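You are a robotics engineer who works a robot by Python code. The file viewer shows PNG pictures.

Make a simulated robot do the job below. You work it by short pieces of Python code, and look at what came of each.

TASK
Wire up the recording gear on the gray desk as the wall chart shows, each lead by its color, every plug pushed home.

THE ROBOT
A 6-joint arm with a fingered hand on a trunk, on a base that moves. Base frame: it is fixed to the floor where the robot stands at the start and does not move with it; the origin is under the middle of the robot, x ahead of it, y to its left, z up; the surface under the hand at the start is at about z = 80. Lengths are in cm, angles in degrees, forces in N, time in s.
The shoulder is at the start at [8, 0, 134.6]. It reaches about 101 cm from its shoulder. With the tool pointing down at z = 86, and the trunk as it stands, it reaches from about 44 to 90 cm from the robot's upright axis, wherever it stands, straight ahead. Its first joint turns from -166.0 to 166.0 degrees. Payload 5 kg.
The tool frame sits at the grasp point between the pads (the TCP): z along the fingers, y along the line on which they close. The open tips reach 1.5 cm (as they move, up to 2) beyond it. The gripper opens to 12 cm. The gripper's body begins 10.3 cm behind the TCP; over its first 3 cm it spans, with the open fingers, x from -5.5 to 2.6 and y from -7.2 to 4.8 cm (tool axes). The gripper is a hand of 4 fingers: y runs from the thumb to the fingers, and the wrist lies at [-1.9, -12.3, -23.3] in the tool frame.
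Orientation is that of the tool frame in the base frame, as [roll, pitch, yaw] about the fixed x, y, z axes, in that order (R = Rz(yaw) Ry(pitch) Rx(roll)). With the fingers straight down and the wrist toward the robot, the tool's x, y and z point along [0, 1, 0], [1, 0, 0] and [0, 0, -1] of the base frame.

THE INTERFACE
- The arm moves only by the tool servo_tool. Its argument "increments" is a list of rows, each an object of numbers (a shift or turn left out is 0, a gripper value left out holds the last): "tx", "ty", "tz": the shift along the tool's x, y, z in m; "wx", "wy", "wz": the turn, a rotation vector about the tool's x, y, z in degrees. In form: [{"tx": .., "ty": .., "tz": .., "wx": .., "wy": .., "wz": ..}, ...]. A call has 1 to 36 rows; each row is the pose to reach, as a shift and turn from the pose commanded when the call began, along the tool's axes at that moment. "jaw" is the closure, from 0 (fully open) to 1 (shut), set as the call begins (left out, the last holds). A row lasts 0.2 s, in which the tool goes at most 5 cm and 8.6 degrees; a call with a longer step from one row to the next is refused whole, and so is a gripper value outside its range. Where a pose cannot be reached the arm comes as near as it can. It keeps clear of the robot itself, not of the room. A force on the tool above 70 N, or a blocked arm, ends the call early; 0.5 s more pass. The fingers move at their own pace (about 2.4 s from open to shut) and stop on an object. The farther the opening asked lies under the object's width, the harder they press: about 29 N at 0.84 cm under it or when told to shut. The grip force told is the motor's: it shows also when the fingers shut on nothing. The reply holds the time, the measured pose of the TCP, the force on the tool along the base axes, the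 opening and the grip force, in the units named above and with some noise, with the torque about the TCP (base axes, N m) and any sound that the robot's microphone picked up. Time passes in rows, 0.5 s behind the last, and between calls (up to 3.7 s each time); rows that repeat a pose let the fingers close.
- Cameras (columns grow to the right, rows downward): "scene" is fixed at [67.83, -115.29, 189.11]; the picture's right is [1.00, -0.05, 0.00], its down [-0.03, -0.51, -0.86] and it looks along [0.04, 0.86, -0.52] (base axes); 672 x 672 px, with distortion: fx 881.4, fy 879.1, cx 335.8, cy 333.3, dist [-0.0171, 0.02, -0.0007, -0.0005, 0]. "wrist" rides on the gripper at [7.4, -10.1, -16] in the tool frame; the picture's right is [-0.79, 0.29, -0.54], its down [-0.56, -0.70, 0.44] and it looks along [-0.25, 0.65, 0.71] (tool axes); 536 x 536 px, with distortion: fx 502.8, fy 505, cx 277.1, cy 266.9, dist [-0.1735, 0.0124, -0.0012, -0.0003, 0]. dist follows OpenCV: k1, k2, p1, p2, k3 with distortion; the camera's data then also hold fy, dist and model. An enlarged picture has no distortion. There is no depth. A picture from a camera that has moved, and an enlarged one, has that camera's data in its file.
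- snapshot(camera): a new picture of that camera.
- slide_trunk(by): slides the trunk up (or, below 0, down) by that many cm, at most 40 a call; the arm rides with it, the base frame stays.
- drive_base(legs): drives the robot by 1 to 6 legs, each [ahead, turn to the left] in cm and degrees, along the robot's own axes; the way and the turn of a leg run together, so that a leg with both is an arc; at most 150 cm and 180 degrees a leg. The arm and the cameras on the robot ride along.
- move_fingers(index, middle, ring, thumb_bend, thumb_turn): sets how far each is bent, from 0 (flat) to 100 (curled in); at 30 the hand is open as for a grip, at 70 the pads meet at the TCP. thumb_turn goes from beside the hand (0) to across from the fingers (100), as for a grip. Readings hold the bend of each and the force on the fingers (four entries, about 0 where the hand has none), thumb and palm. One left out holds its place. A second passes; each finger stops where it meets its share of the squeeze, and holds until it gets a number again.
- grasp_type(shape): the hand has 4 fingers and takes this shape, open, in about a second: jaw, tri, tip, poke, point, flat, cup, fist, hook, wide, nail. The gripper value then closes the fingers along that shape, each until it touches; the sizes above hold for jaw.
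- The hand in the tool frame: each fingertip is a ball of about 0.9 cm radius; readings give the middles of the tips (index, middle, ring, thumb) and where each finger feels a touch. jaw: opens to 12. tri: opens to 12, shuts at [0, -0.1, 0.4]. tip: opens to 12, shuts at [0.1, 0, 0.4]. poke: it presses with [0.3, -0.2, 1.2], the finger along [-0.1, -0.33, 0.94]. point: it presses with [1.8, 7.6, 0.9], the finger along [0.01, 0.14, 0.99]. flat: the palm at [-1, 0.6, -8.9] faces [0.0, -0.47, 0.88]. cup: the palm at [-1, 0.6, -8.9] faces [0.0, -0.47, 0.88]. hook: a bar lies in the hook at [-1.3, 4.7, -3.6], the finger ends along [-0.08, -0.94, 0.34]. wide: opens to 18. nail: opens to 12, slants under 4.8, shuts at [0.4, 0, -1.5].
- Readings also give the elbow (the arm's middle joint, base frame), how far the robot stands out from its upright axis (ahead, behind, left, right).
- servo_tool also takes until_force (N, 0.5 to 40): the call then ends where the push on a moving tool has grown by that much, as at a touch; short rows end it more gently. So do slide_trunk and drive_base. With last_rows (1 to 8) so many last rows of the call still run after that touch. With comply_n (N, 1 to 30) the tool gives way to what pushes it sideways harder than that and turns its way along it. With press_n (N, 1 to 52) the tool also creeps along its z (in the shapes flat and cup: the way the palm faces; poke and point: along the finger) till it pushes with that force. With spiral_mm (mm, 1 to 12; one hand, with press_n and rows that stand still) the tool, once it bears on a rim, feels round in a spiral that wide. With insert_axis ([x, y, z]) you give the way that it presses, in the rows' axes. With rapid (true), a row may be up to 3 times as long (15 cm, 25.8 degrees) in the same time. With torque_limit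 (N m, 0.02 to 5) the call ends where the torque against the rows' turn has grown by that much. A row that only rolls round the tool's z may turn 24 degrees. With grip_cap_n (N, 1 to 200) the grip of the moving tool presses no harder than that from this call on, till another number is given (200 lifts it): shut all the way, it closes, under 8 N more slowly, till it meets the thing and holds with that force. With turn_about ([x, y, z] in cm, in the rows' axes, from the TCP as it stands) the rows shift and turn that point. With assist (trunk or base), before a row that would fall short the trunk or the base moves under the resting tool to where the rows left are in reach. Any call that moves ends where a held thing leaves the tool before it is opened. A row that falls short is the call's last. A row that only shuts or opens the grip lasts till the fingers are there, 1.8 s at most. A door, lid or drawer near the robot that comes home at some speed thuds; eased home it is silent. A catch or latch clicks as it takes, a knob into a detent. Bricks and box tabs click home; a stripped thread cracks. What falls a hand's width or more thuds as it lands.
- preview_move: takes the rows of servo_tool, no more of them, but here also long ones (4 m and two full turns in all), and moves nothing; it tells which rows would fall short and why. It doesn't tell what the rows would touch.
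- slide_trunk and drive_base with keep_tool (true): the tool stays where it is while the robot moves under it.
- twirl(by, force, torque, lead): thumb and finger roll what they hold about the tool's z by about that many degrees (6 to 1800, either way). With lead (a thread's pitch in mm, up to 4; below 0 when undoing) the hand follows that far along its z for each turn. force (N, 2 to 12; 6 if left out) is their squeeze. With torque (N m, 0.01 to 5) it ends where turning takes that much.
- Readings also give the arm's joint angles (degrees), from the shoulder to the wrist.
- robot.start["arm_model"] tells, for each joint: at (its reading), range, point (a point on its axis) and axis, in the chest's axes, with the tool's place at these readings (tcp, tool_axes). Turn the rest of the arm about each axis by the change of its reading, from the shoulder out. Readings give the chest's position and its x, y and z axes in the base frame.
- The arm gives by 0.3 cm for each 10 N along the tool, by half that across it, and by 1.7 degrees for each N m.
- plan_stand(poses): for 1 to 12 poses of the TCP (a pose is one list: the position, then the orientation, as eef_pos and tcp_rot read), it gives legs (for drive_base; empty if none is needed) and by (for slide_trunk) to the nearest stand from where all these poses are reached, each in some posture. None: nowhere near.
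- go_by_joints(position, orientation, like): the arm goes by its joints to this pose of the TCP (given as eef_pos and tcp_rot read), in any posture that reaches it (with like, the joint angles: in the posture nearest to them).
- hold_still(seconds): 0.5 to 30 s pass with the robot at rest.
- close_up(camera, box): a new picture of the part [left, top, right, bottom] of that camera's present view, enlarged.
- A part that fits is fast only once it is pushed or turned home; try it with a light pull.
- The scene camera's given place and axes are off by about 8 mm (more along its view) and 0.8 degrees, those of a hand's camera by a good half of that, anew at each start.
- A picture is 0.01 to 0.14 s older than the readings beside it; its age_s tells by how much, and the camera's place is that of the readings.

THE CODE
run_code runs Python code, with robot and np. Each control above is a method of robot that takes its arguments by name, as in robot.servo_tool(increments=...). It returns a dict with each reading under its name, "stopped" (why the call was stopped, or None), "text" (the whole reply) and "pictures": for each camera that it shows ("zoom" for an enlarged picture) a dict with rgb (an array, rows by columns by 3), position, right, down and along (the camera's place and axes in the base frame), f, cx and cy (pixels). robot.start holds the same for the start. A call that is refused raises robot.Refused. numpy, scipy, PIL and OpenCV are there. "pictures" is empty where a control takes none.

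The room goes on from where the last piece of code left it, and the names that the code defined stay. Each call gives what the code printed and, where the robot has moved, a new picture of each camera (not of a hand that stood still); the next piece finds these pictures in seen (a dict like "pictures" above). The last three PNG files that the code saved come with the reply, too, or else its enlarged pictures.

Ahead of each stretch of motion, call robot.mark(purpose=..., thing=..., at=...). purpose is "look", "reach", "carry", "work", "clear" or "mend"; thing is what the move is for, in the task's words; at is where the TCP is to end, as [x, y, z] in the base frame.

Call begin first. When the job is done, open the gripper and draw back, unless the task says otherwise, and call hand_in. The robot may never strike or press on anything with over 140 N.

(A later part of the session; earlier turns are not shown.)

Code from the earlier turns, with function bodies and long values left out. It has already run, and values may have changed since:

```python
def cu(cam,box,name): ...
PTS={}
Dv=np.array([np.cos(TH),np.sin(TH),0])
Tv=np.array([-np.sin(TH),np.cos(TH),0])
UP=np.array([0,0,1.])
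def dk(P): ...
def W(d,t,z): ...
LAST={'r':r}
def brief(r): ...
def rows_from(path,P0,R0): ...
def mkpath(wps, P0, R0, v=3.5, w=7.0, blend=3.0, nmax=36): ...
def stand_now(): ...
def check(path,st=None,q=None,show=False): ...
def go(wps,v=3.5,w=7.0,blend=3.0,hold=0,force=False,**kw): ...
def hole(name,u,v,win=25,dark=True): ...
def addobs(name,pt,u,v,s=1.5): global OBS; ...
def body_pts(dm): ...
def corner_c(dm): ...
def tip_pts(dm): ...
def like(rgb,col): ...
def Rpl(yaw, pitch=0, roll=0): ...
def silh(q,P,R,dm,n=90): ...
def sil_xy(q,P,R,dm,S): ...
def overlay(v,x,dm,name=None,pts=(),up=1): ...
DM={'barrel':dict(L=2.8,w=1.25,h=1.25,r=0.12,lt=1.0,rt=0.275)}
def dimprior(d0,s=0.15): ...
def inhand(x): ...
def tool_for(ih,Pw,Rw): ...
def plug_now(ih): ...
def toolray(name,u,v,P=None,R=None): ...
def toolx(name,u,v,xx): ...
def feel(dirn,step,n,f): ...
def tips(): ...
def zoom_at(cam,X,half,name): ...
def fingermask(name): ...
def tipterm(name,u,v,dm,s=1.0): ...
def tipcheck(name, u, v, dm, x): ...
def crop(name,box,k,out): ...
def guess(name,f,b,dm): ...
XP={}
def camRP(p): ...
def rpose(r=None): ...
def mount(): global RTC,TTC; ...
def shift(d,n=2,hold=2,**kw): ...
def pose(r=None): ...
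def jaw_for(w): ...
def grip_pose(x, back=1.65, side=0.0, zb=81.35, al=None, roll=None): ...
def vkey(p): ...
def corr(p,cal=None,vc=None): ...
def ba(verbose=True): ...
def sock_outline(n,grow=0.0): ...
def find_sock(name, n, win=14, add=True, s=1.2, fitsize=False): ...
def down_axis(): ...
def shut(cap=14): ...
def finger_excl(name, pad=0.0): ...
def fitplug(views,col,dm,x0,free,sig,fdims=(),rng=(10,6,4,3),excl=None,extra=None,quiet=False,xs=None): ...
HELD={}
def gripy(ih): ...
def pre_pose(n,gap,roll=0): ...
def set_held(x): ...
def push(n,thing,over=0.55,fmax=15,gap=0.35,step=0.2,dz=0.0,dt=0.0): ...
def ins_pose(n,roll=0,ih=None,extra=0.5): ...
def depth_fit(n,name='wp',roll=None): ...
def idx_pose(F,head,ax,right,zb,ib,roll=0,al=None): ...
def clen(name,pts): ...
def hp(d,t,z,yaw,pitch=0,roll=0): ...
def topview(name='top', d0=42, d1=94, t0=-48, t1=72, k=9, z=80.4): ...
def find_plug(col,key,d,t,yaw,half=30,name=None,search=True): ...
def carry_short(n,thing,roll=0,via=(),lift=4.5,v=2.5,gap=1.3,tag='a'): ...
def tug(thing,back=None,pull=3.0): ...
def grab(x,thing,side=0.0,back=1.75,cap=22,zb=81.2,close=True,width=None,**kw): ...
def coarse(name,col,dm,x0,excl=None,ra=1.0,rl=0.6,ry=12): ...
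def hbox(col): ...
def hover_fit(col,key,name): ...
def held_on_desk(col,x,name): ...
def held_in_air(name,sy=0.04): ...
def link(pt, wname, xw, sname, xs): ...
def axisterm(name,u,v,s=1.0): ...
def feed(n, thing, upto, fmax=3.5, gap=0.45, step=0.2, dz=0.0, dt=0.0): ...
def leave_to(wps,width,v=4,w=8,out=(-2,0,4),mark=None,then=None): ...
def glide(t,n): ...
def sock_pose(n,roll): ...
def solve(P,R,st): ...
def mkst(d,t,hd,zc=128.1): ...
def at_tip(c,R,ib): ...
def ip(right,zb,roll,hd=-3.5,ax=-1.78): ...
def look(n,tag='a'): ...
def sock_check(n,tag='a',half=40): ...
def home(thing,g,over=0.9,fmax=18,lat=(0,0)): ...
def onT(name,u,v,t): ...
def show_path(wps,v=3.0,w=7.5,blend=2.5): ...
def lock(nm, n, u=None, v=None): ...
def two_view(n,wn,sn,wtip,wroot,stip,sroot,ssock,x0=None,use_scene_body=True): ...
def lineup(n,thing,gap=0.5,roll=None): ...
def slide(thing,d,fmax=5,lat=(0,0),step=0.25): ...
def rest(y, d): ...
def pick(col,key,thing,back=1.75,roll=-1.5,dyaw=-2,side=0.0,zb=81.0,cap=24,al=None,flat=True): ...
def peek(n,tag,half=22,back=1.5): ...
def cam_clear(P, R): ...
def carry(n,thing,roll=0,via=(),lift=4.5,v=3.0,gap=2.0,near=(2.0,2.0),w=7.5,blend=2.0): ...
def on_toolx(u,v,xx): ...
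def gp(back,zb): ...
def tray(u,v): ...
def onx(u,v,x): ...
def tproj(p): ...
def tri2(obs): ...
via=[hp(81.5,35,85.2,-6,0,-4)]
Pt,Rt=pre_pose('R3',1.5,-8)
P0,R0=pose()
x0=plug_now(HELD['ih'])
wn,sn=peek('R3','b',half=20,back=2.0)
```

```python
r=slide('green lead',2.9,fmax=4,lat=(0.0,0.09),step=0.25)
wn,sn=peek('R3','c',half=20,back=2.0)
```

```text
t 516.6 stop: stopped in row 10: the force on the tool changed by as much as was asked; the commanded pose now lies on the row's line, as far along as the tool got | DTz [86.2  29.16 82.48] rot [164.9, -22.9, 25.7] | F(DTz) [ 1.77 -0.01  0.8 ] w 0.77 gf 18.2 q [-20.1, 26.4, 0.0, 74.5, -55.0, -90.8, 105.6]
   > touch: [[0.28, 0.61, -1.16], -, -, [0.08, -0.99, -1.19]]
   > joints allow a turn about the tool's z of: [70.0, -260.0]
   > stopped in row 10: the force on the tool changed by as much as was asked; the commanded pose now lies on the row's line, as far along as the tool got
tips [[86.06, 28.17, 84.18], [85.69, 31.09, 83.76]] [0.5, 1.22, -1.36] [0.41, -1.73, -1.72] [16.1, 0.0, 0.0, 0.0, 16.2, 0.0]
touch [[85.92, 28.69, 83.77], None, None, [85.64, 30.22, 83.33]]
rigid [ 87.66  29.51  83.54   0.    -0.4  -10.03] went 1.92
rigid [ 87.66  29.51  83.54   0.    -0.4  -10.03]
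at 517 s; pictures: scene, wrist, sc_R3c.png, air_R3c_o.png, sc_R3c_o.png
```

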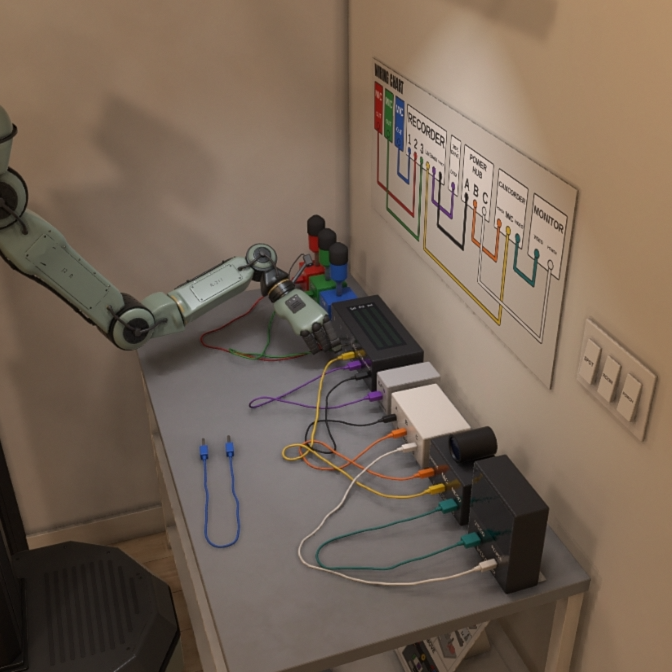

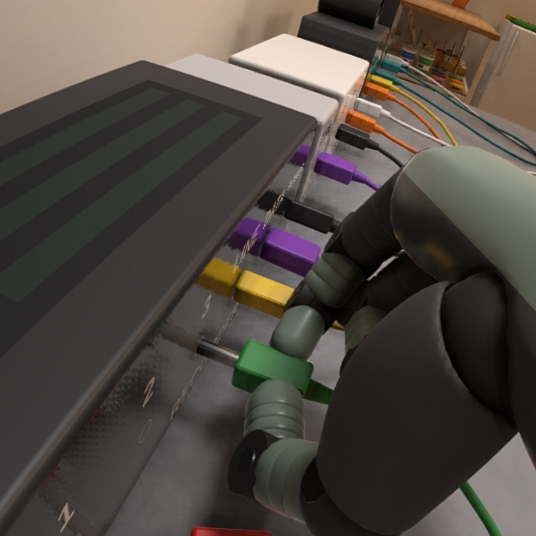

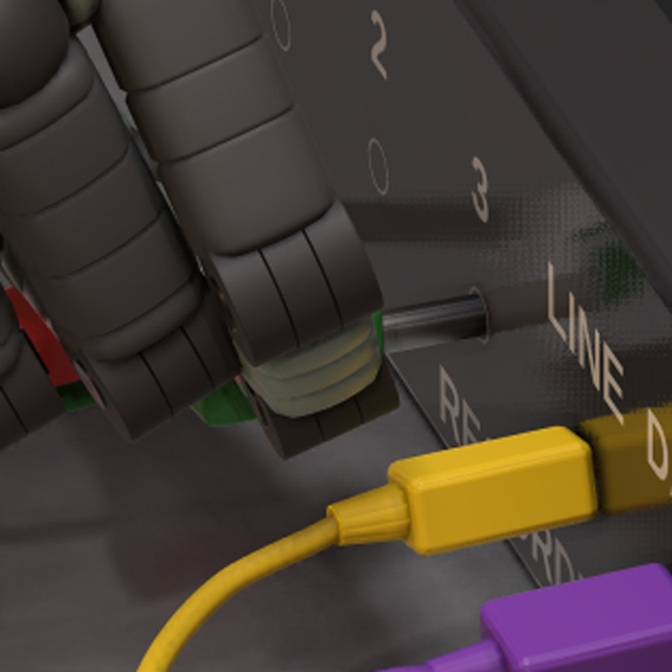

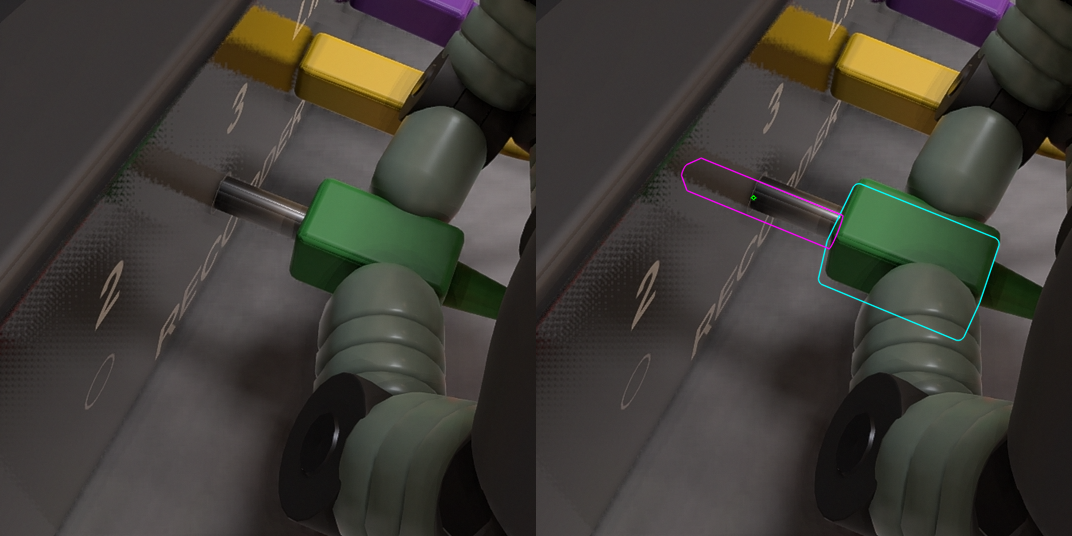

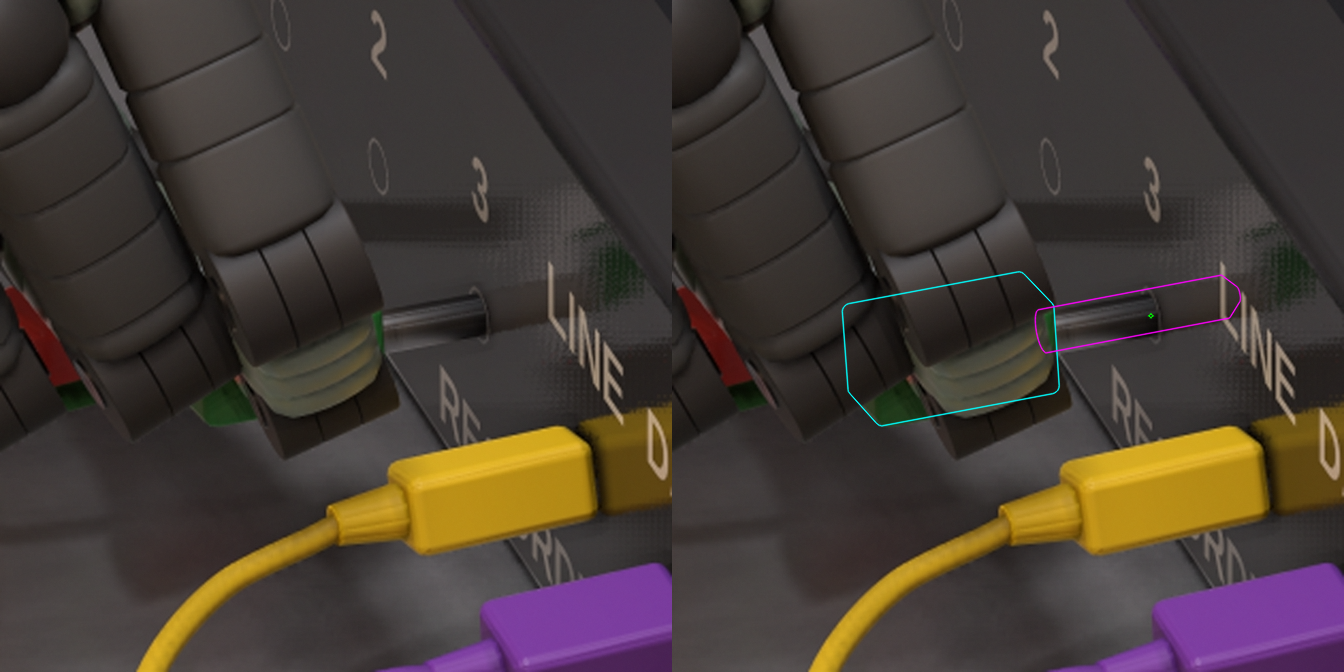

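```python
ok=home('green lead',1.65,over=1.0,fmax=16);print(ok)
if ok: r=tug('green lead')
wn,sn=peek('R3','d',half=20,back=2.0)
```

```text
t 520.1 stop: stopped in row 14: the force on the tool changed by as much as was asked; the commanded pose now lies on the row's line, as far along as the tool got | DTz [88.01 28.93 82.37] rot [164.9, -23.1, 25.7] | F(DTz) [-5.72  0.79  1.2 ] w 0.73 gf 23.3 q [-19.4, 29.2, 0.0, 69.5, -55.0, -89.1, 107.1]
   > touch: [[0.22, 0.56, -0.92], -, -, [-0.04, -0.98, -1.22]]
   > joints allow a turn about the tool's z of: [70.0, -260.0]
   > heard: snap
   > stopped in row 14: the force on the tool changed by as much as was asked; the commanded pose now lies on the row's line, as far along as the tool got
tips [[87.95, 28.15, 84.06], [87.52, 30.97, 83.58]] [0.5, 1.22, -1.36] [0.32, -1.65, -1.67] [19.7, 0.1, 0.1, 0.0, 21.4, 0.0]
touch [[87.85, 28.66, 83.4], None, None, [87.41, 30.18, 83.2]]
plug if rigid [ 89.55  29.49  83.43   0.03  -0.18 -10.03]
True
t 521.6 stop: None | DTz [87.6  28.97 82.38] rot [164.9, -22.9, 25.5] | F(DTz) [-0.78 -0.5  -1.1 ] w 0.73 gf 22.9 q [-19.5, 28.8, 0.0, 70.4, -54.9, -89.6, 106.8]
   > mean force: [2.33, 1.07, -0.72]
   > touch: [[1.07, 0.58, -0.99], -, -, [0.3, -0.92, -1.29]]
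   > joints allow a turn about the tool's z of: [70.0, -260.0]
rigid [ 89.19  29.4   83.4   -0.09  -0.36 -10.01]
at 522 s; pictures: scene, wrist, sc_R3d.png, air_R3d_o.png, sc_R3d_o.png
```

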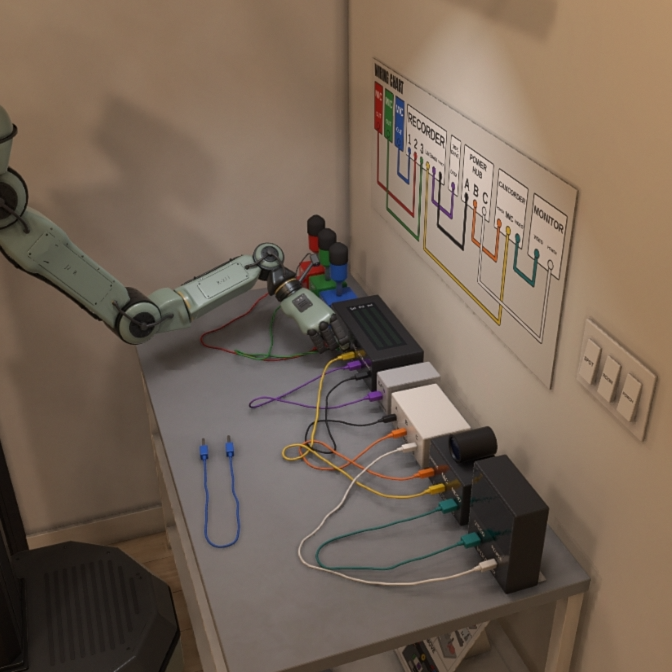

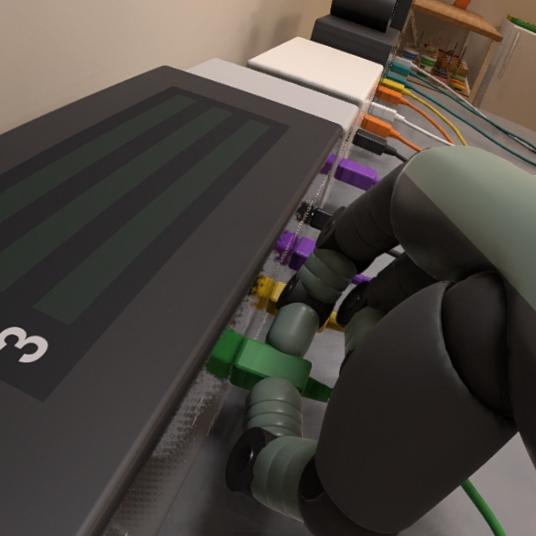

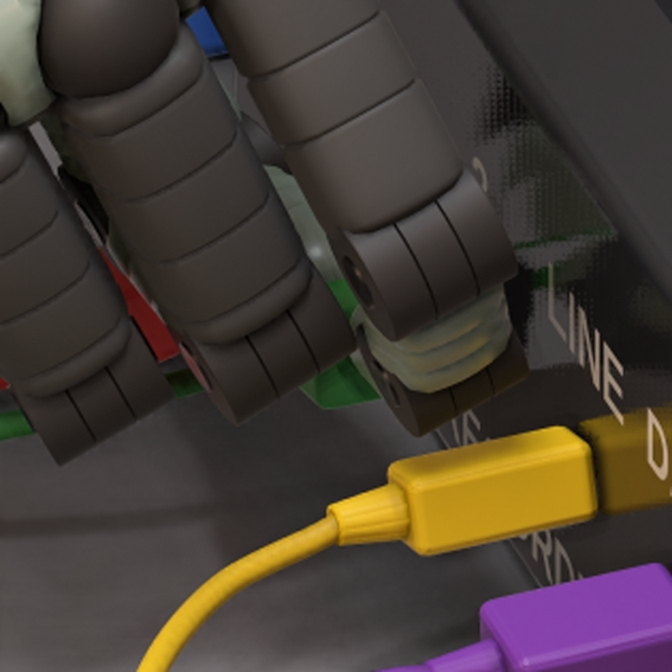

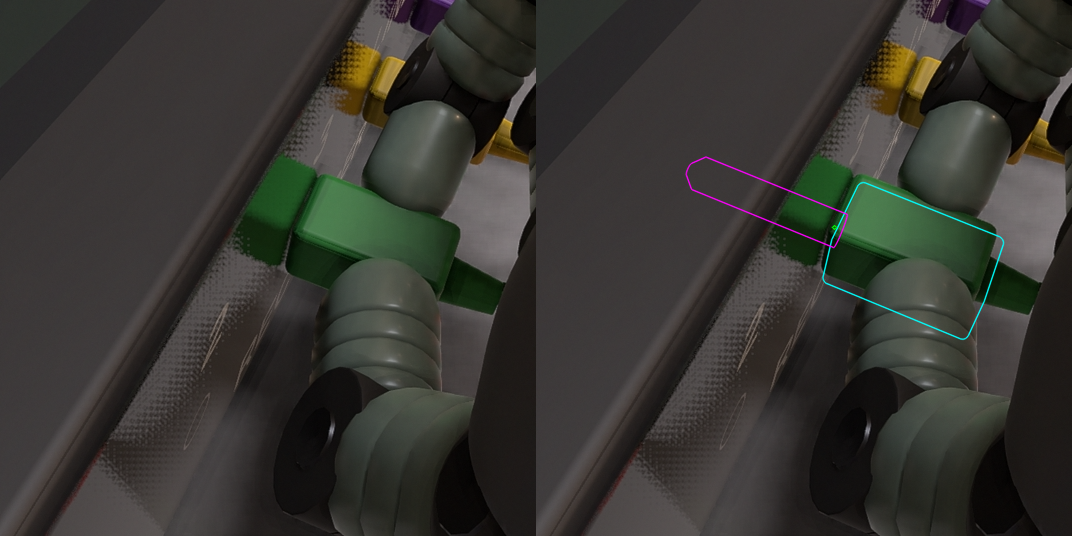

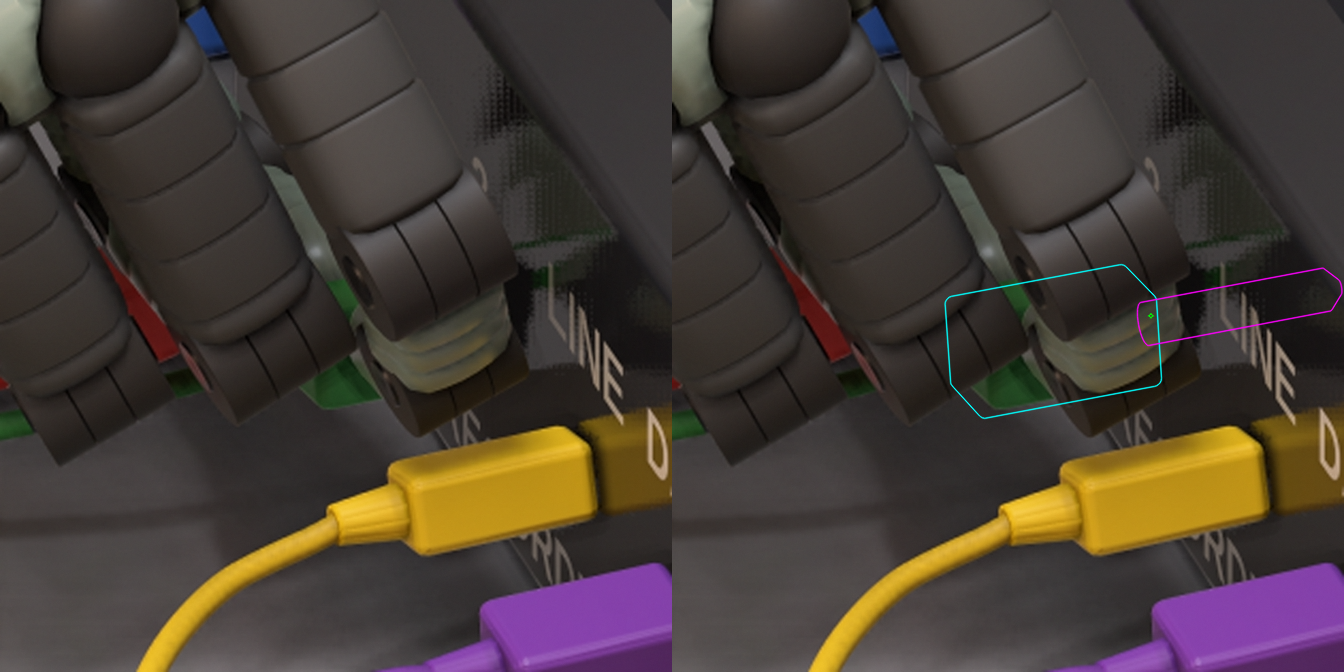

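```python
XP['r2']=np.array([86.55,35.9,80.69,21.2,0,0])
def plug_sd(p,n,w=0.72):
    p=dk(p)-dk(PTS[n]);b=-p[0]
    d1=np.linalg.norm(np.maximum(np.abs([b-1.375,p[1],p[2]])-[1.375,w,w],0))
    s=np.clip(b,2.75,3.95);d2=np.linalg.norm([b-s,p[1],p[2]])-(0.42-0.12*(s-2.75))
    s=np.clip(b,3.95,7);d3=np.linalg.norm([b-s,p[1],p[2]+0.05*(s-3.95)**2])-0.2
    return min(d1,d2),d3
def idx_clear(P,R,n,open_=2.45):
    k=(2.45-open_)/2
    J=[np.array([0.4,2.16-k,-1.45]),np.array([0.3,4.05-k,-1.9]),np.array([0.5,5.85-0.65*k,-4.4+0.3*k])]
    pts=[P+R@(a+(b-a)*s+[e,0,0]) for a,b in zip(J[:-1],J[1:]) for s in np.linspace(0,1,7) for e in(-0.35,0.35)]
    d=np.array([plug_sd(p,n) for p in pts])-0.88
    return d.min(0).round(2),round(89.3-max(dk(p)[0] for p in pts)-0.7,2)
def pick_pose(x,back,dyaw,side,zb,al,roll):
    xh=x.copy();c=W(*x[:3])+Rpl(x[3])@[-back,-side,0];xh[:3]=dk(c);xh[3]+=dyaw;return grip_pose(xh,0,0,zb,al=al,roll=roll)
for dy in(0,-4,-8):
    for ro in(-8,-11,-13):
        P,R=pick_pose(XP['r2'],2.0,dy,-0.15,81.05+2.2*np.sin(np.radians(-ro)),23,ro)
        print(dy,ro,idx_clear(P,R,'R3',2.25),'thumb tip/IP z',dk(P+R@[0.3,-2.1,-1.72])[2].round(2),dk(P+R@[0.2,-4.65,-2.36])[2].round(2),cam_clear(P,R)[0],solve(P,R,stand_now())[0].round(0))
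```

```text
0 -8 (array([-0.28, -0.14]), np.float64(2.39)) thumb tip/IP z 81.19 81.38 9.08 [-22.  19.  84. -45. -81.  94.]
0 -11 (array([-0.08,  0.13]), np.float64(2.41)) thumb tip/IP z 81.2 81.25 9.44 [-23.  19.  83. -48. -80.  95.]
0 -13 (array([0.1 , 0.33]), np.float64(2.42)) thumb tip/IP z 81.2 81.17 9.69 [-23.  19.  82. -50. -80.  96.]
-4 -8 (array([-0.25, -0.2 ]), np.float64(2.64)) thumb tip/IP z 81.19 81.38 8.24 [-23.  21.  81. -47. -84.  98.]
-4 -11 (array([0.04, 0.09]), np.float64(2.66)) thumb tip/IP z 81.2 81.25 8.57 [-24.  21.  80. -50. -83.  99.]
-4 -13 (array([0.23, 0.29]), np.float64(2.67)) thumb tip/IP z 81.2 81.17 8.8 [-24.  21.  79. -52. -83. 100.]
-8 -8 (array([-0.13, -0.22]), np.float64(2.91)) thumb tip/IP z 81.19 81.38 7.39 [-23.  23.  79. -48. -86. 102.]
-8 -11 (array([0.14, 0.08]), np.float64(2.92)) thumb tip/IP z 81.2 81.25 7.69 [-24.  23.  78. -51. -86. 103.]
-8 -13 (array([0.29, 0.27]), np.float64(2.93)) thumb tip/IP z 81.2 81.17 7.91 [-25.  23.  77. -53. -86. 103.]
at 522 s; pictures: none, as the robot has not moved
```

```python
Ph,Rh=pick_pose(XP['r2'],2.0,-2,-0.1,83.7,24,-12.5)
P0,R0=pose();up=-R0[:,2]-(-R0[:,2]@Dv)*Dv;up/=np.linalg.norm(up)
robot.mark(purpose='clear',thing='green lead',at=[float(a) for a in P0-1*Dv+2.5*UP])
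r=brief(robot.servo_tool(increments=rows_from([(P0+0.1*Tv,R0),(P0+0.3*Tv,R0)],P0,R0),jaw=jaw_for(2.0)));tips()
P1,R1=pose();wps=[(P1-0.8*Dv+2.2*up,R1),(Ph+[0,0,1.8]-0.7*Tv,Rh),(Ph,Rh)]
path=mkpath(wps,P1,R1,1.8,6,0.8,35);print([ (idx_clear(P,R,'R3',2.25)[0].min(),idx_clear(P,R,'LINE',2.25)[0].min()) for P,R in path])
robot.mark(purpose='reach',thing='red lead',at=[float(a) for a in Ph])
r=go(wps,v=1.8,w=6,blend=0.8,jaw=jaw_for(2.25),hold=1);tips()
y=hover_fit('red','r2','h_r2')
zoom_at('scene',W(86,32,82.5),26,'chk')
```

```text
t 522.5 stop: None | DTz [87.56 29.27 82.54] rot [165.0, -23.0, 25.7] | F(DTz) [-0.43  0.65  0.5 ] w 1.64 gf 0.1 q [-19.8, 28.8, 0.0, 70.5, -54.9, -89.7, 106.8]
   > joints allow a turn about the tool's z of: [70.0, -260.0]
tips [[87.67, 28.1, 84.42], [87.28, 31.68, 83.69]] [0.72, 1.65, -1.45] [0.59, -2.01, -1.67] [0.1, 0.1, 0.0, 0.0, 0.1, 0.0]
[(np.float64(0.25), np.float64(0.31)), (np.float64(0.81), np.float64(1.38)), (np.float64(1.26), np.float64(2.31)), (np.float64(1.17), np.float64(2.89)), (np.float64(1.44), np.float64(3.82)), (np.float64(1.39), np.float64(4.57)), (np.float64(0.9), np.float64(4.52)), (np.float64(0.84), np.float64(4.47))]
t 524.5 stop: None | DTz [85.24 35.07 82.31] rot [166.3, -23.8, 41.5] | F(DTz) [-0.65 -0.43  0.  ] w 2.3 gf 0.0 q [-23.6, 20.1, 0.0, 84.4, -50.6, -82.7, 96.0]
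   > joints allow a turn about the tool's z of: [90.0, -250.0]
tips [[85.49, 33.3, 84.08], [84.12, 37.22, 83.29]] [0.33, 2.09, -1.51] [0.38, -2.13, -1.63] [0.0, 0.0, 0.0, 0.0, 0.1, 0.0]
fit [86.61 35.87 80.69 20.3   0.    0.  ] {} n [37] med 0.32 sd [0.01, 0.02, 0.87]
moved by [ 0.06 -0.03  0.   -0.9   0.    0.  ]
at 525 s; pictures: scene, wrist, h_r2.png, h_r2_o.png, chk.png
```

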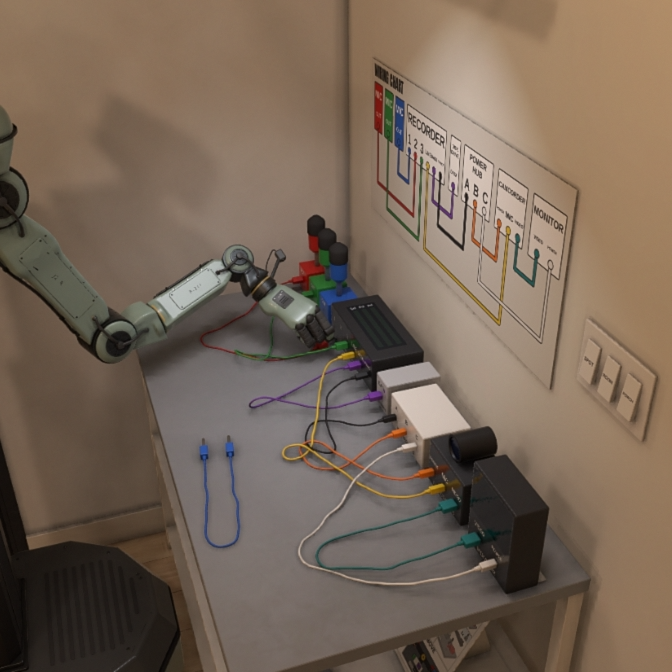

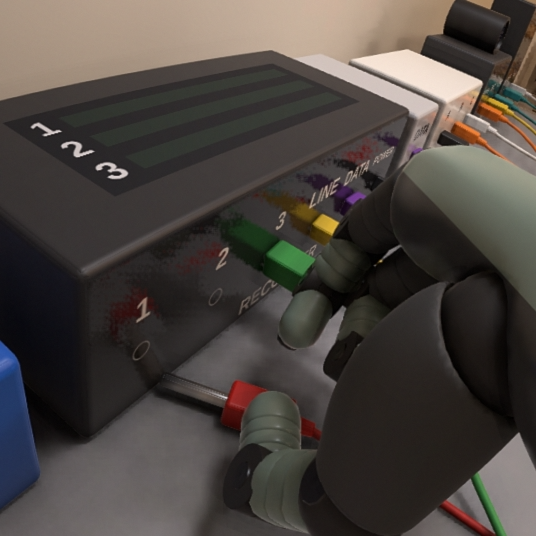

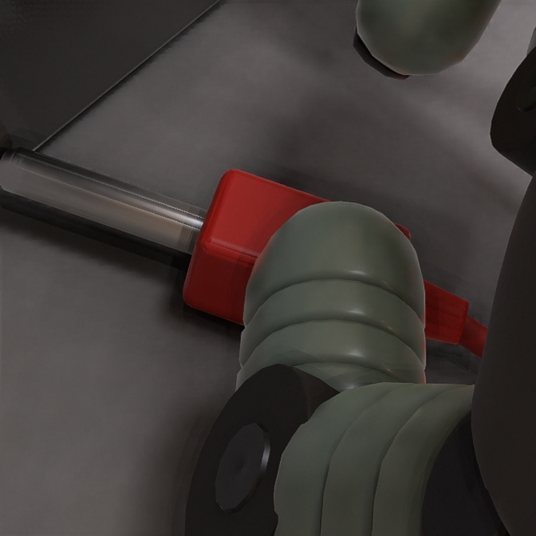

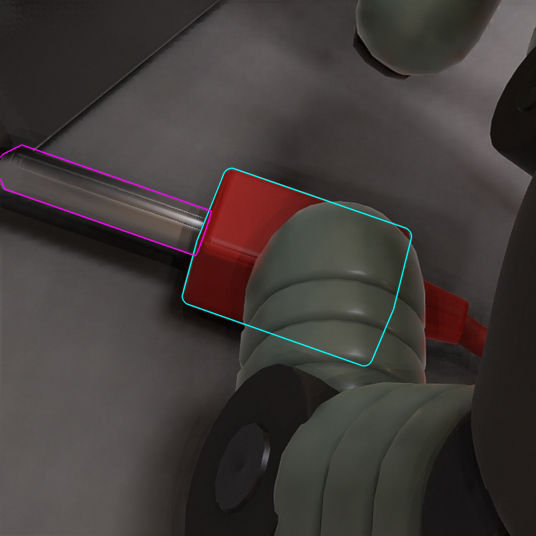

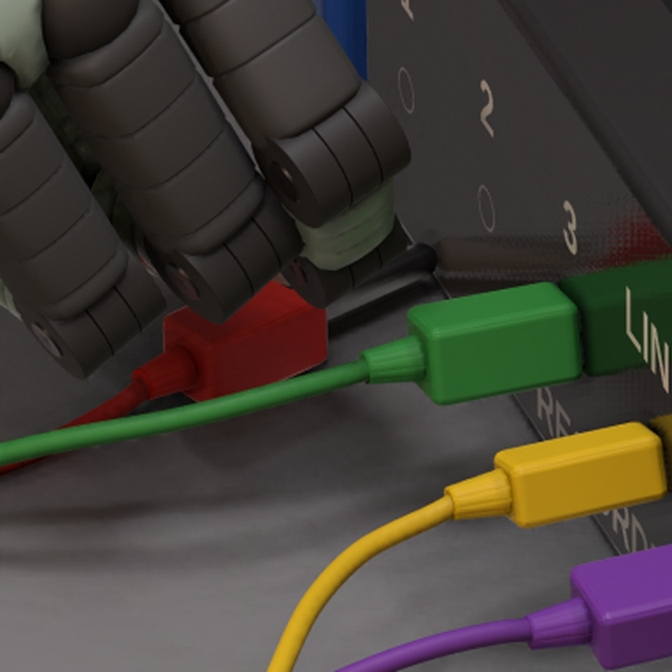

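```python
x=pick('red','r2','red lead',back=2.0,roll=-12.5,dyaw=-1,side=-0.2,cap=23,al=24,zb=81.45,flat=False) if False else None
xh=XP['r2'].copy();c=W(*xh[:3])+Rpl(xh[3])@[-2.0,0.2,0];xh[:3]=dk(c);xh[3]+=-1
grab(xh,'red lead',0,0,23,81.45,True,roll=-12.5,al=24)
P,R=pose();c=P+R@(0.5*(np.array(LAST['r']['fingertips'][0])+np.array(LAST['r']['fingertips'][3])))
x0=np.r_[dk(c+Rpl(XP['r2'][3])@[2.0,-0.15,0])[:2],80.72,XP['r2'][3],0,-5]
nm='hd_r2';cu('wrist',hbox('red'),nm);ex=finger_excl(nm);dm=DM['jack']
xg,_=fitplug([nm],'red',dm,coarse(nm,'red',dm,x0,ex),[0,1,2,3,4,5],[.5,.5,.06,5,2,8],rng=(10,6,4,3),excl=ex);overlay(nm,xg,dm)
HELD.update(col='red',dm=dict(dm),ih=inhand(xg),pic=nm,ih0=inhand(xg));print(HELD['ih'][0])
zoom_at('scene',W(86,32,82.5),26,'chk')
```

```text
t 526.1 stop: None | DTz [85.19 35.1  80.01] rot [166.6, -23.3, 41.3] | F(DTz) [ 0.61 -0.39  0.5 ] w 2.3 gf 0.1 q [-23.5, 19.8, 0.0, 81.5, -50.5, -80.9, 98.2]
   > touch: [-, -, -, [-0.41, -4.88, -1.28]]
   > joints allow a turn about the tool's z of: [90.0, -250.0]
tips [[85.31, 33.3, 81.88], [83.95, 37.22, 81.11]] [0.33, 2.09, -1.51] [0.38, -2.13, -1.63] [0.1, 0.0, 0.0, 0.0, 0.4, 0.0]
touch [None, None, None, [82.56, 39.44, 79.9]]
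t 528.1 stop: None | DTz [85.2  35.14 80.06] rot [166.7, -23.5, 41.4] | F(DTz) [0.05 1.55 3.  ] w 0.8 gf 22.9 q [-23.5, 19.8, 0.0, 81.5, -50.4, -80.8, 98.3]
   > mean force: [-0.08, 0.63, 3.46]
   > touch: [[0.39, 0.51, -1.19], -, -, [0.08, -1.0, -1.14]]
   > joints allow a turn about the tool's z of: [90.0, -250.0]
tips [[85.34, 34.41, 81.8], [83.93, 36.79, 81.21]] [0.67, 1.1, -1.48] [0.17, -1.67, -1.7] [20.0, 0.0, 0.0, 0.1, 19.4, 0.1]
touch [[85.05, 34.83, 81.31], None, None, [84.32, 36.11, 80.82]]
fit [86.45 36.26 80.73 27.39  0.05 -2.28] {} n [48] med 0.29 sd [0.02, 0.04, 0.05, 1.0, 1.01, 3.75]
[ 1.88 -0.48 -0.12]
at 528 s; pictures: scene, wrist, hd_r2.png, hd_r2_o.png, chk.png
```

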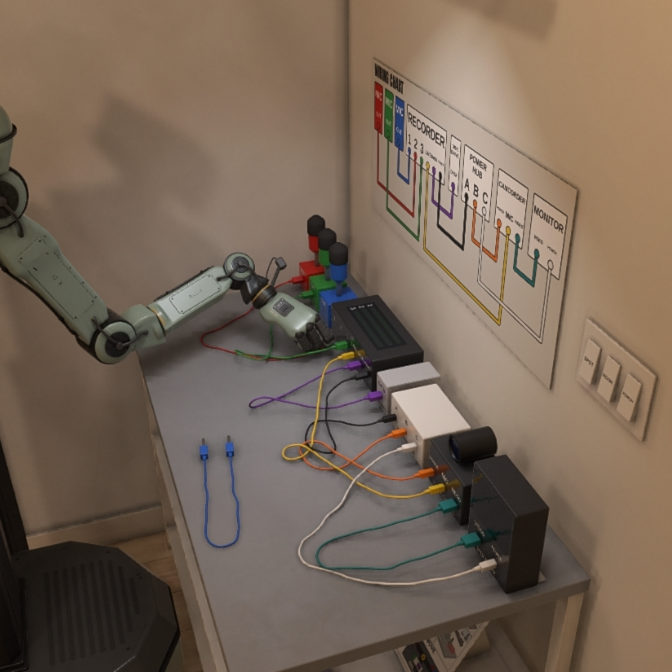

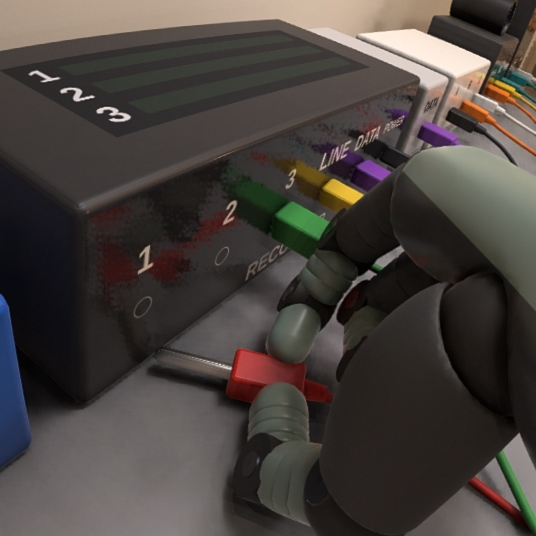

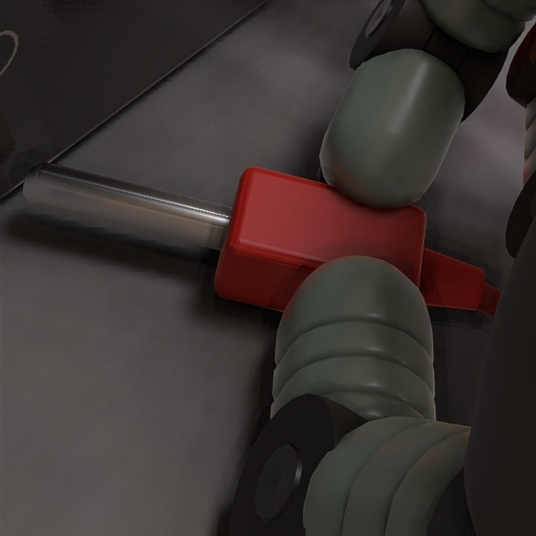

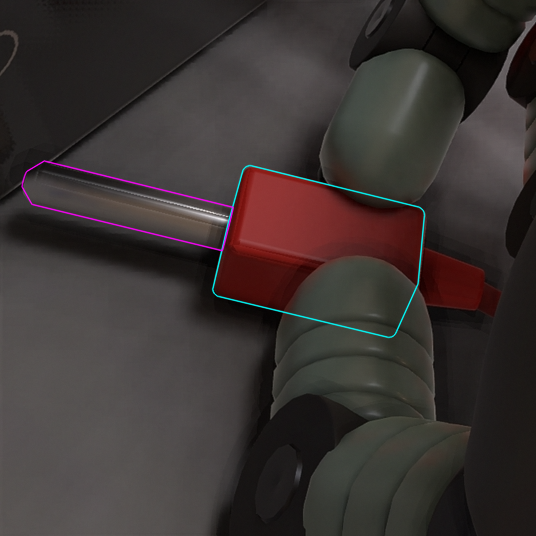

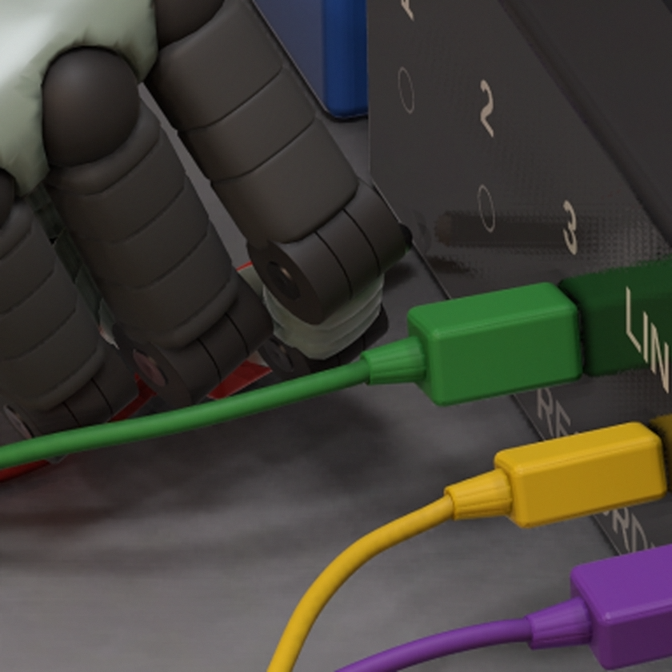

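```python
for ro in(0,-3,-6):
    Pi,Ri=ins_pose('R2',ro,extra=0.3);print(ro,cam_clear(Pi,Ri),idx_clear(Pi,Ri,'R3',0.6),idx_clear(Pi,Ri,'R3',2.0))
via=[hp(84.6,35.6,83.3,14,0,-3)]
Pt,Rt=pre_pose('R2',1.5,-3);P0,R0=pose()
wps=[(P0+[0,0,1.2]-0.5*Dv,R0)]+via+[(Pt,Rt)]
path=mkpath(wps,P0,R0,1.0,5,0.8,35);print([idx_clear(P,R,'R3',0.6)[0].min() for P,R in path],check(path)[0])
print([round(float(dk(P+R@(HELD['ih'][0]+HELD['ih'][1]@[3,0,0]))[0]),2) for P,R in path])
robot.mark(purpose='carry',thing='red lead',at=[float(a) for a in Pt])
r=go(wps,v=1.0,w=5,blend=0.8,hold=1);tips()
wn,sn=peek('R2','a',half=24,back=2.5)
```

```text
0 (np.float64(-0.23), array([90.1, 46.3, 98.3])) (array([0.15, 1.36]), np.float64(0.76)) (array([-0.06,  1.06]), np.float64(0.85))
-3 (np.float64(-0.04), array([90.1, 47.1, 97.6])) (array([0.32, 1.5 ]), np.float64(0.76)) (array([0.13, 1.24]), np.float64(0.85))
-6 (np.float64(0.3), array([90.1, 47.8, 96.9])) (array([0.49, 1.65]), np.float64(0.76)) (array([0.32, 1.42]), np.float64(0.85))
[np.float64(0.65), np.float64(1.08), np.float64(1.45), np.float64(1.74), np.float64(1.96), np.float64(1.9), np.float64(1.69), np.float64(1.56), np.float64(1.53)] 0.009279154226084715
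[89.01, 88.71, 88.36, 87.98, 87.67, 87.63, 87.74, 87.8, 87.82]
t 530.2 stop: None | DTz [83.18 33.4  82.73] rot [165.7, -23.1, 14.6] | F(DTz) [-0.82  0.04 -0.3 ] w 0.73 gf 23.4 q [-25.7, 30.5, 0.0, 68.3, -55.9, -102.9, 116.9]
   > touch: [[0.36, 0.5, -1.12], -, -, [0.14, -0.99, -1.08]]
   > joints allow a turn about the tool's z of: [40.0, -250.0]
tips [[82.98, 32.73, 84.44], [82.96, 35.44, 83.75]] [0.58, 1.1, -1.49] [0.19, -1.67, -1.59] [19.0, 0.0, 0.0, 0.0, 18.6, 0.1]
touch [[83.0, 33.22, 83.89], None, None, [83.02, 34.65, 83.43]]
rigid [84.9  33.84 83.37  0.16 -0.36 -3.1 ]
at 530 s; pictures: scene, wrist, sc_R2a.png, air_R2a_o.png, sc_R2a_o.png
```

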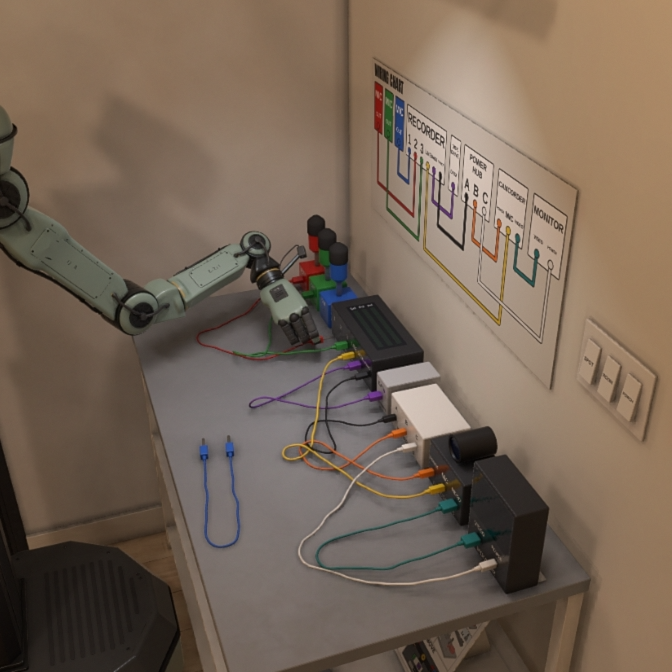

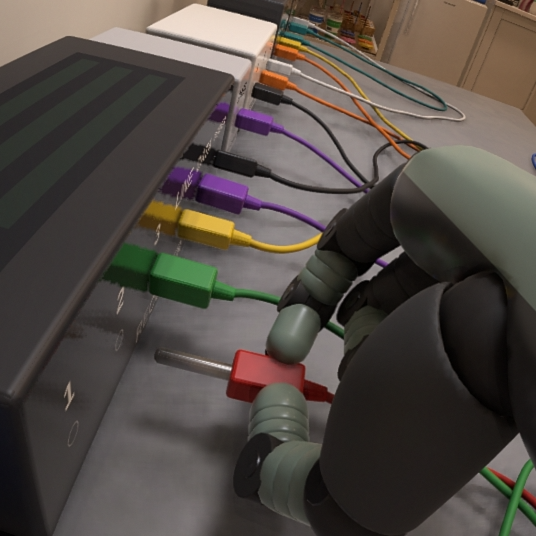

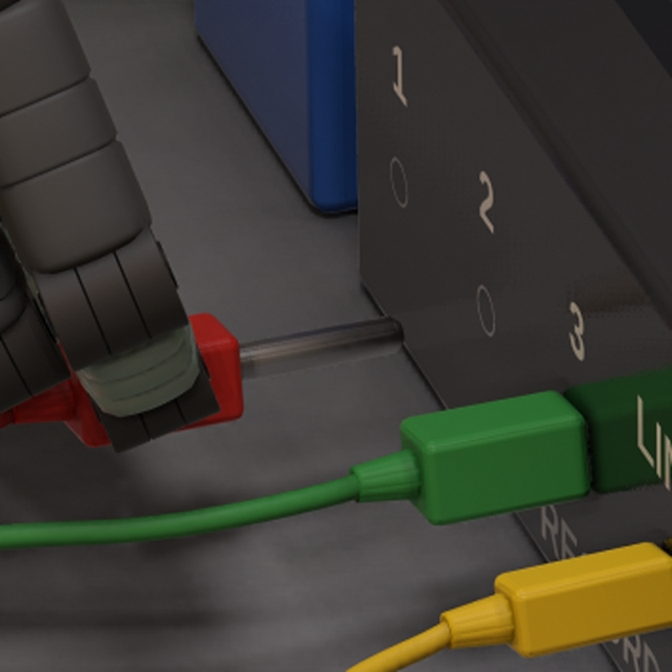

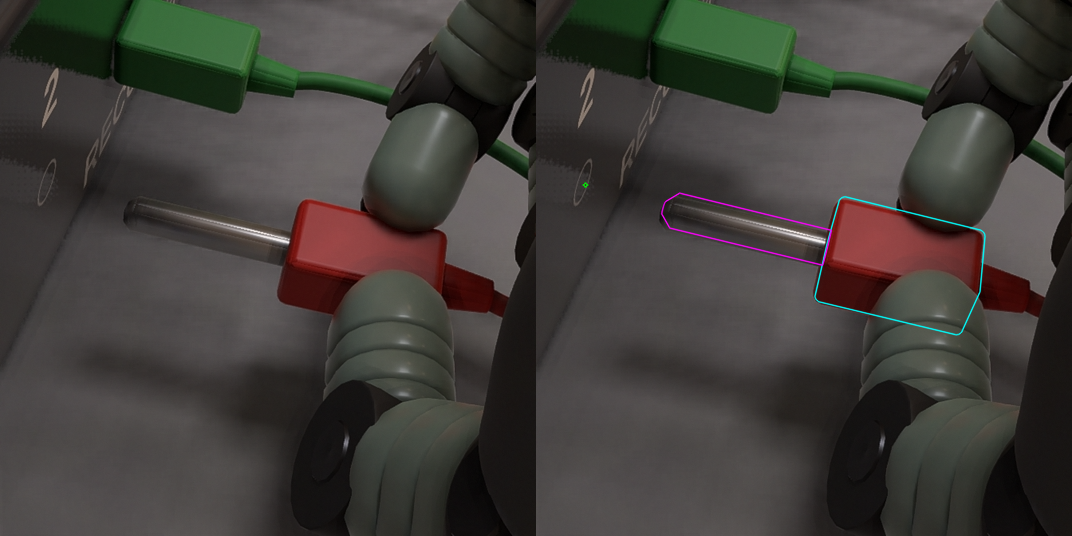

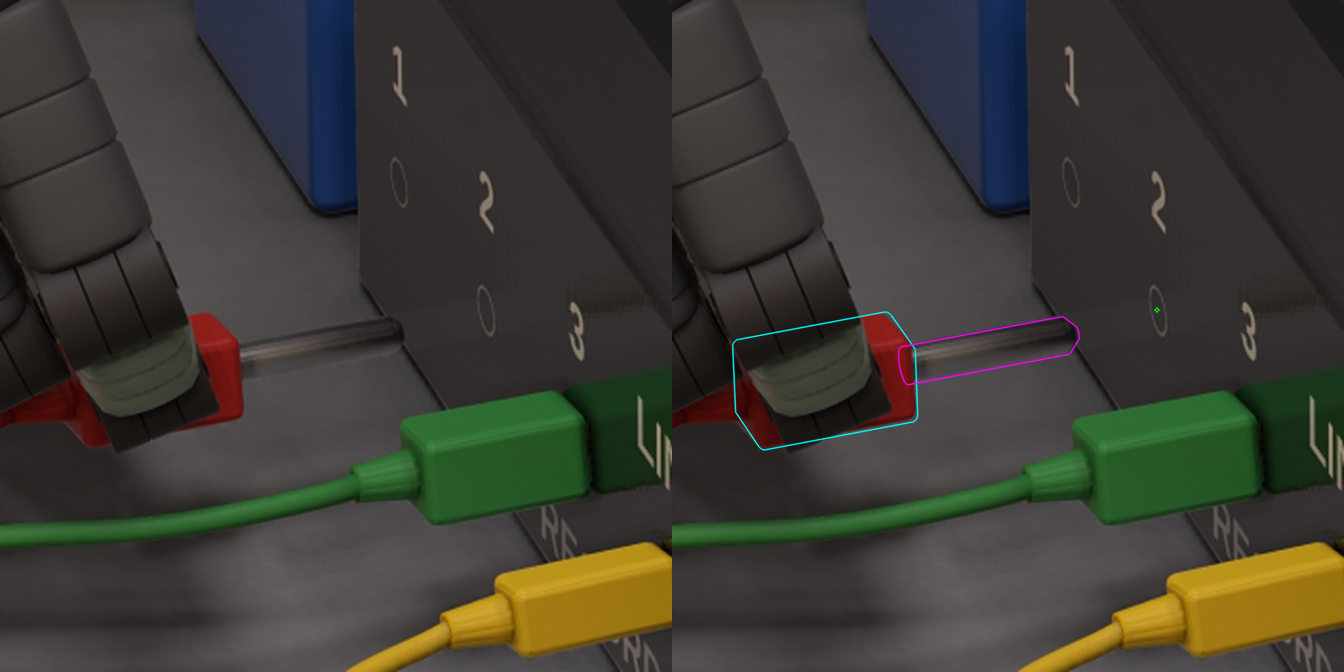

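```python
lock(wn,'R2',47,182)
xg=two_view('R2',wn,sn,(144,215),(284,247),(386,336),(244,361),(486,310.5))
for ro in(-3,-6,-9,-12,-15,-18,-21):
    Pi,Ri=ins_pose('R2',ro,extra=0.5);print(ro,cam_clear(Pi,Ri),idx_clear(Pi,Ri,'R3',2.0),solve(Pi,Ri,stand_now())[0].round(0))
print([dk(PTS[n]) for n in('MB','MG','MR')])
zoom_at('scene',W(89,48,96),45,'chk')
```

```text
lock [-0.04  0.02 -0.03] resid [-0. -0.]
scene offset [1.47 1.07]
fit [84.89 33.93 83.37  0.16 -1.1  -4.56] {} n [45] med 0.48 sd [0.01, 0.01, 0.01, 0.46, 0.45, 2.43]
resid [-1.5 -0.6 -0.3 -0.7  0.3  0.2 -0.5] tip [87.89 33.94 83.32] socket [89.32 33.89 83.48]
-3 (np.float64(-0.21), array([90.1, 46.6, 98. ])) (array([-0.04,  1.19]), np.float64(0.66)) [-24.  38.  55. -54. -97. 122.]
-6 (np.float64(0.06), array([90.1, 47.4, 97.3])) (array([0.16, 1.36]), np.float64(0.66)) [-24.  39.  52. -56. -97. 123.]
-9 (np.float64(0.44), array([90.1, 48.1, 96.6])) (array([0.35, 1.54]), np.float64(0.66)) [-25.  40.  49. -59. -97. 124.]
-12 (np.float64(0.88), array([90.1, 48.8, 95.8])) (array([0.53, 1.72]), np.float64(0.66)) [-26.  41.  45. -62. -97. 126.]
-15 (np.float64(0.86), array([90.1, 49.4, 95. ])) (array([0.71, 1.91]), np.float64(0.66)) [-26.  42.  41. -64. -97. 128.]
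-18 (np.float64(0.44), array([90.1, 50. , 94.2])) (array([0.89, 2.09]), np.float64(0.66)) [-27.  44.  36. -66. -97. 130.]
-21 (np.float64(0.11), array([90.1, 50.5, 93.3])) (array([1.07, 2.27]), np.float64(0.66)) [-27.  47.  29. -68. -97. 133.]
[array([89.33, 46.49, 83.48]), array([89.34, 55.  , 83.47]), array([89.37, 63.51, 83.48])]
at 530 s; pictures: air_R2a_o.png, sc_R2a_o.png, chk.png
```

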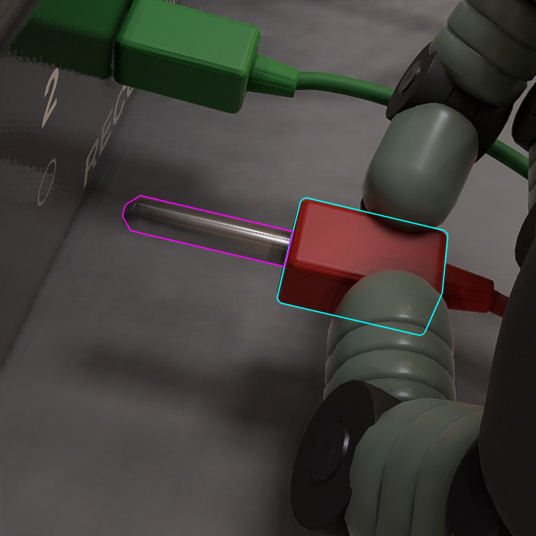

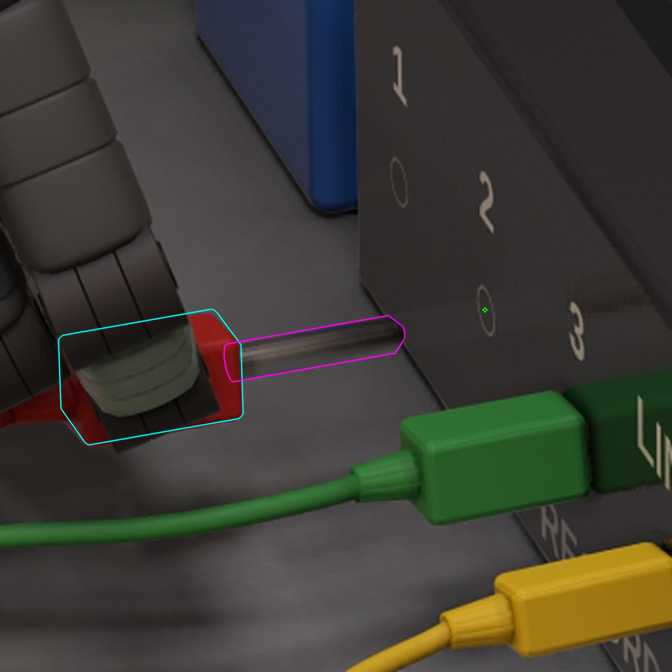

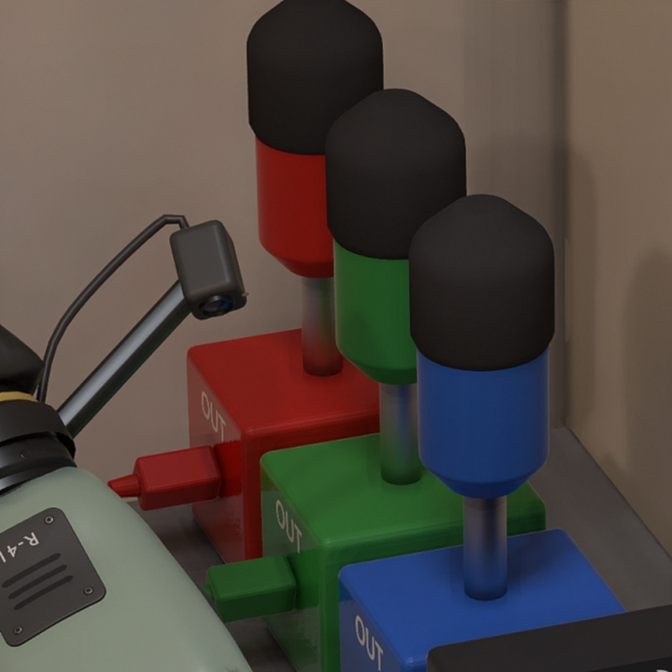

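```python
lineup('R2','red lead',0.5,roll=-12)
wn,sn=peek('R2','b',half=20,back=2.0)
```

```text
t 531.7 stop: None | DTz [84.07 33.33 82.76] rot [157.5, -24.3, 18.0] | F(DTz) [ 0.45 -0.24  0.4 ] w 0.73 gf 22.6 q [-27.2, 33.1, 0.0, 59.7, -62.4, -101.7, 120.6]
   > touch: [[0.4, 0.4, -1.19], -, -, [0.11, -0.98, -1.18]]
   > joints allow a turn about the tool's z of: [50.0, -280.0]
tips [[83.75, 32.95, 84.61], [83.75, 35.55, 83.58]] [0.58, 1.1, -1.49] [0.19, -1.67, -1.59] [19.0, 0.1, 0.0, 0.0, 18.7, 0.0]
touch [[83.8, 33.49, 84.04], None, None, [83.74, 34.76, 83.44]]
rigid [ 85.68  34.02  83.43   0.13  -0.06 -12.03]
at 532 s; pictures: scene, wrist, sc_R2b.png, air_R2b_o.png, sc_R2b_o.png
```

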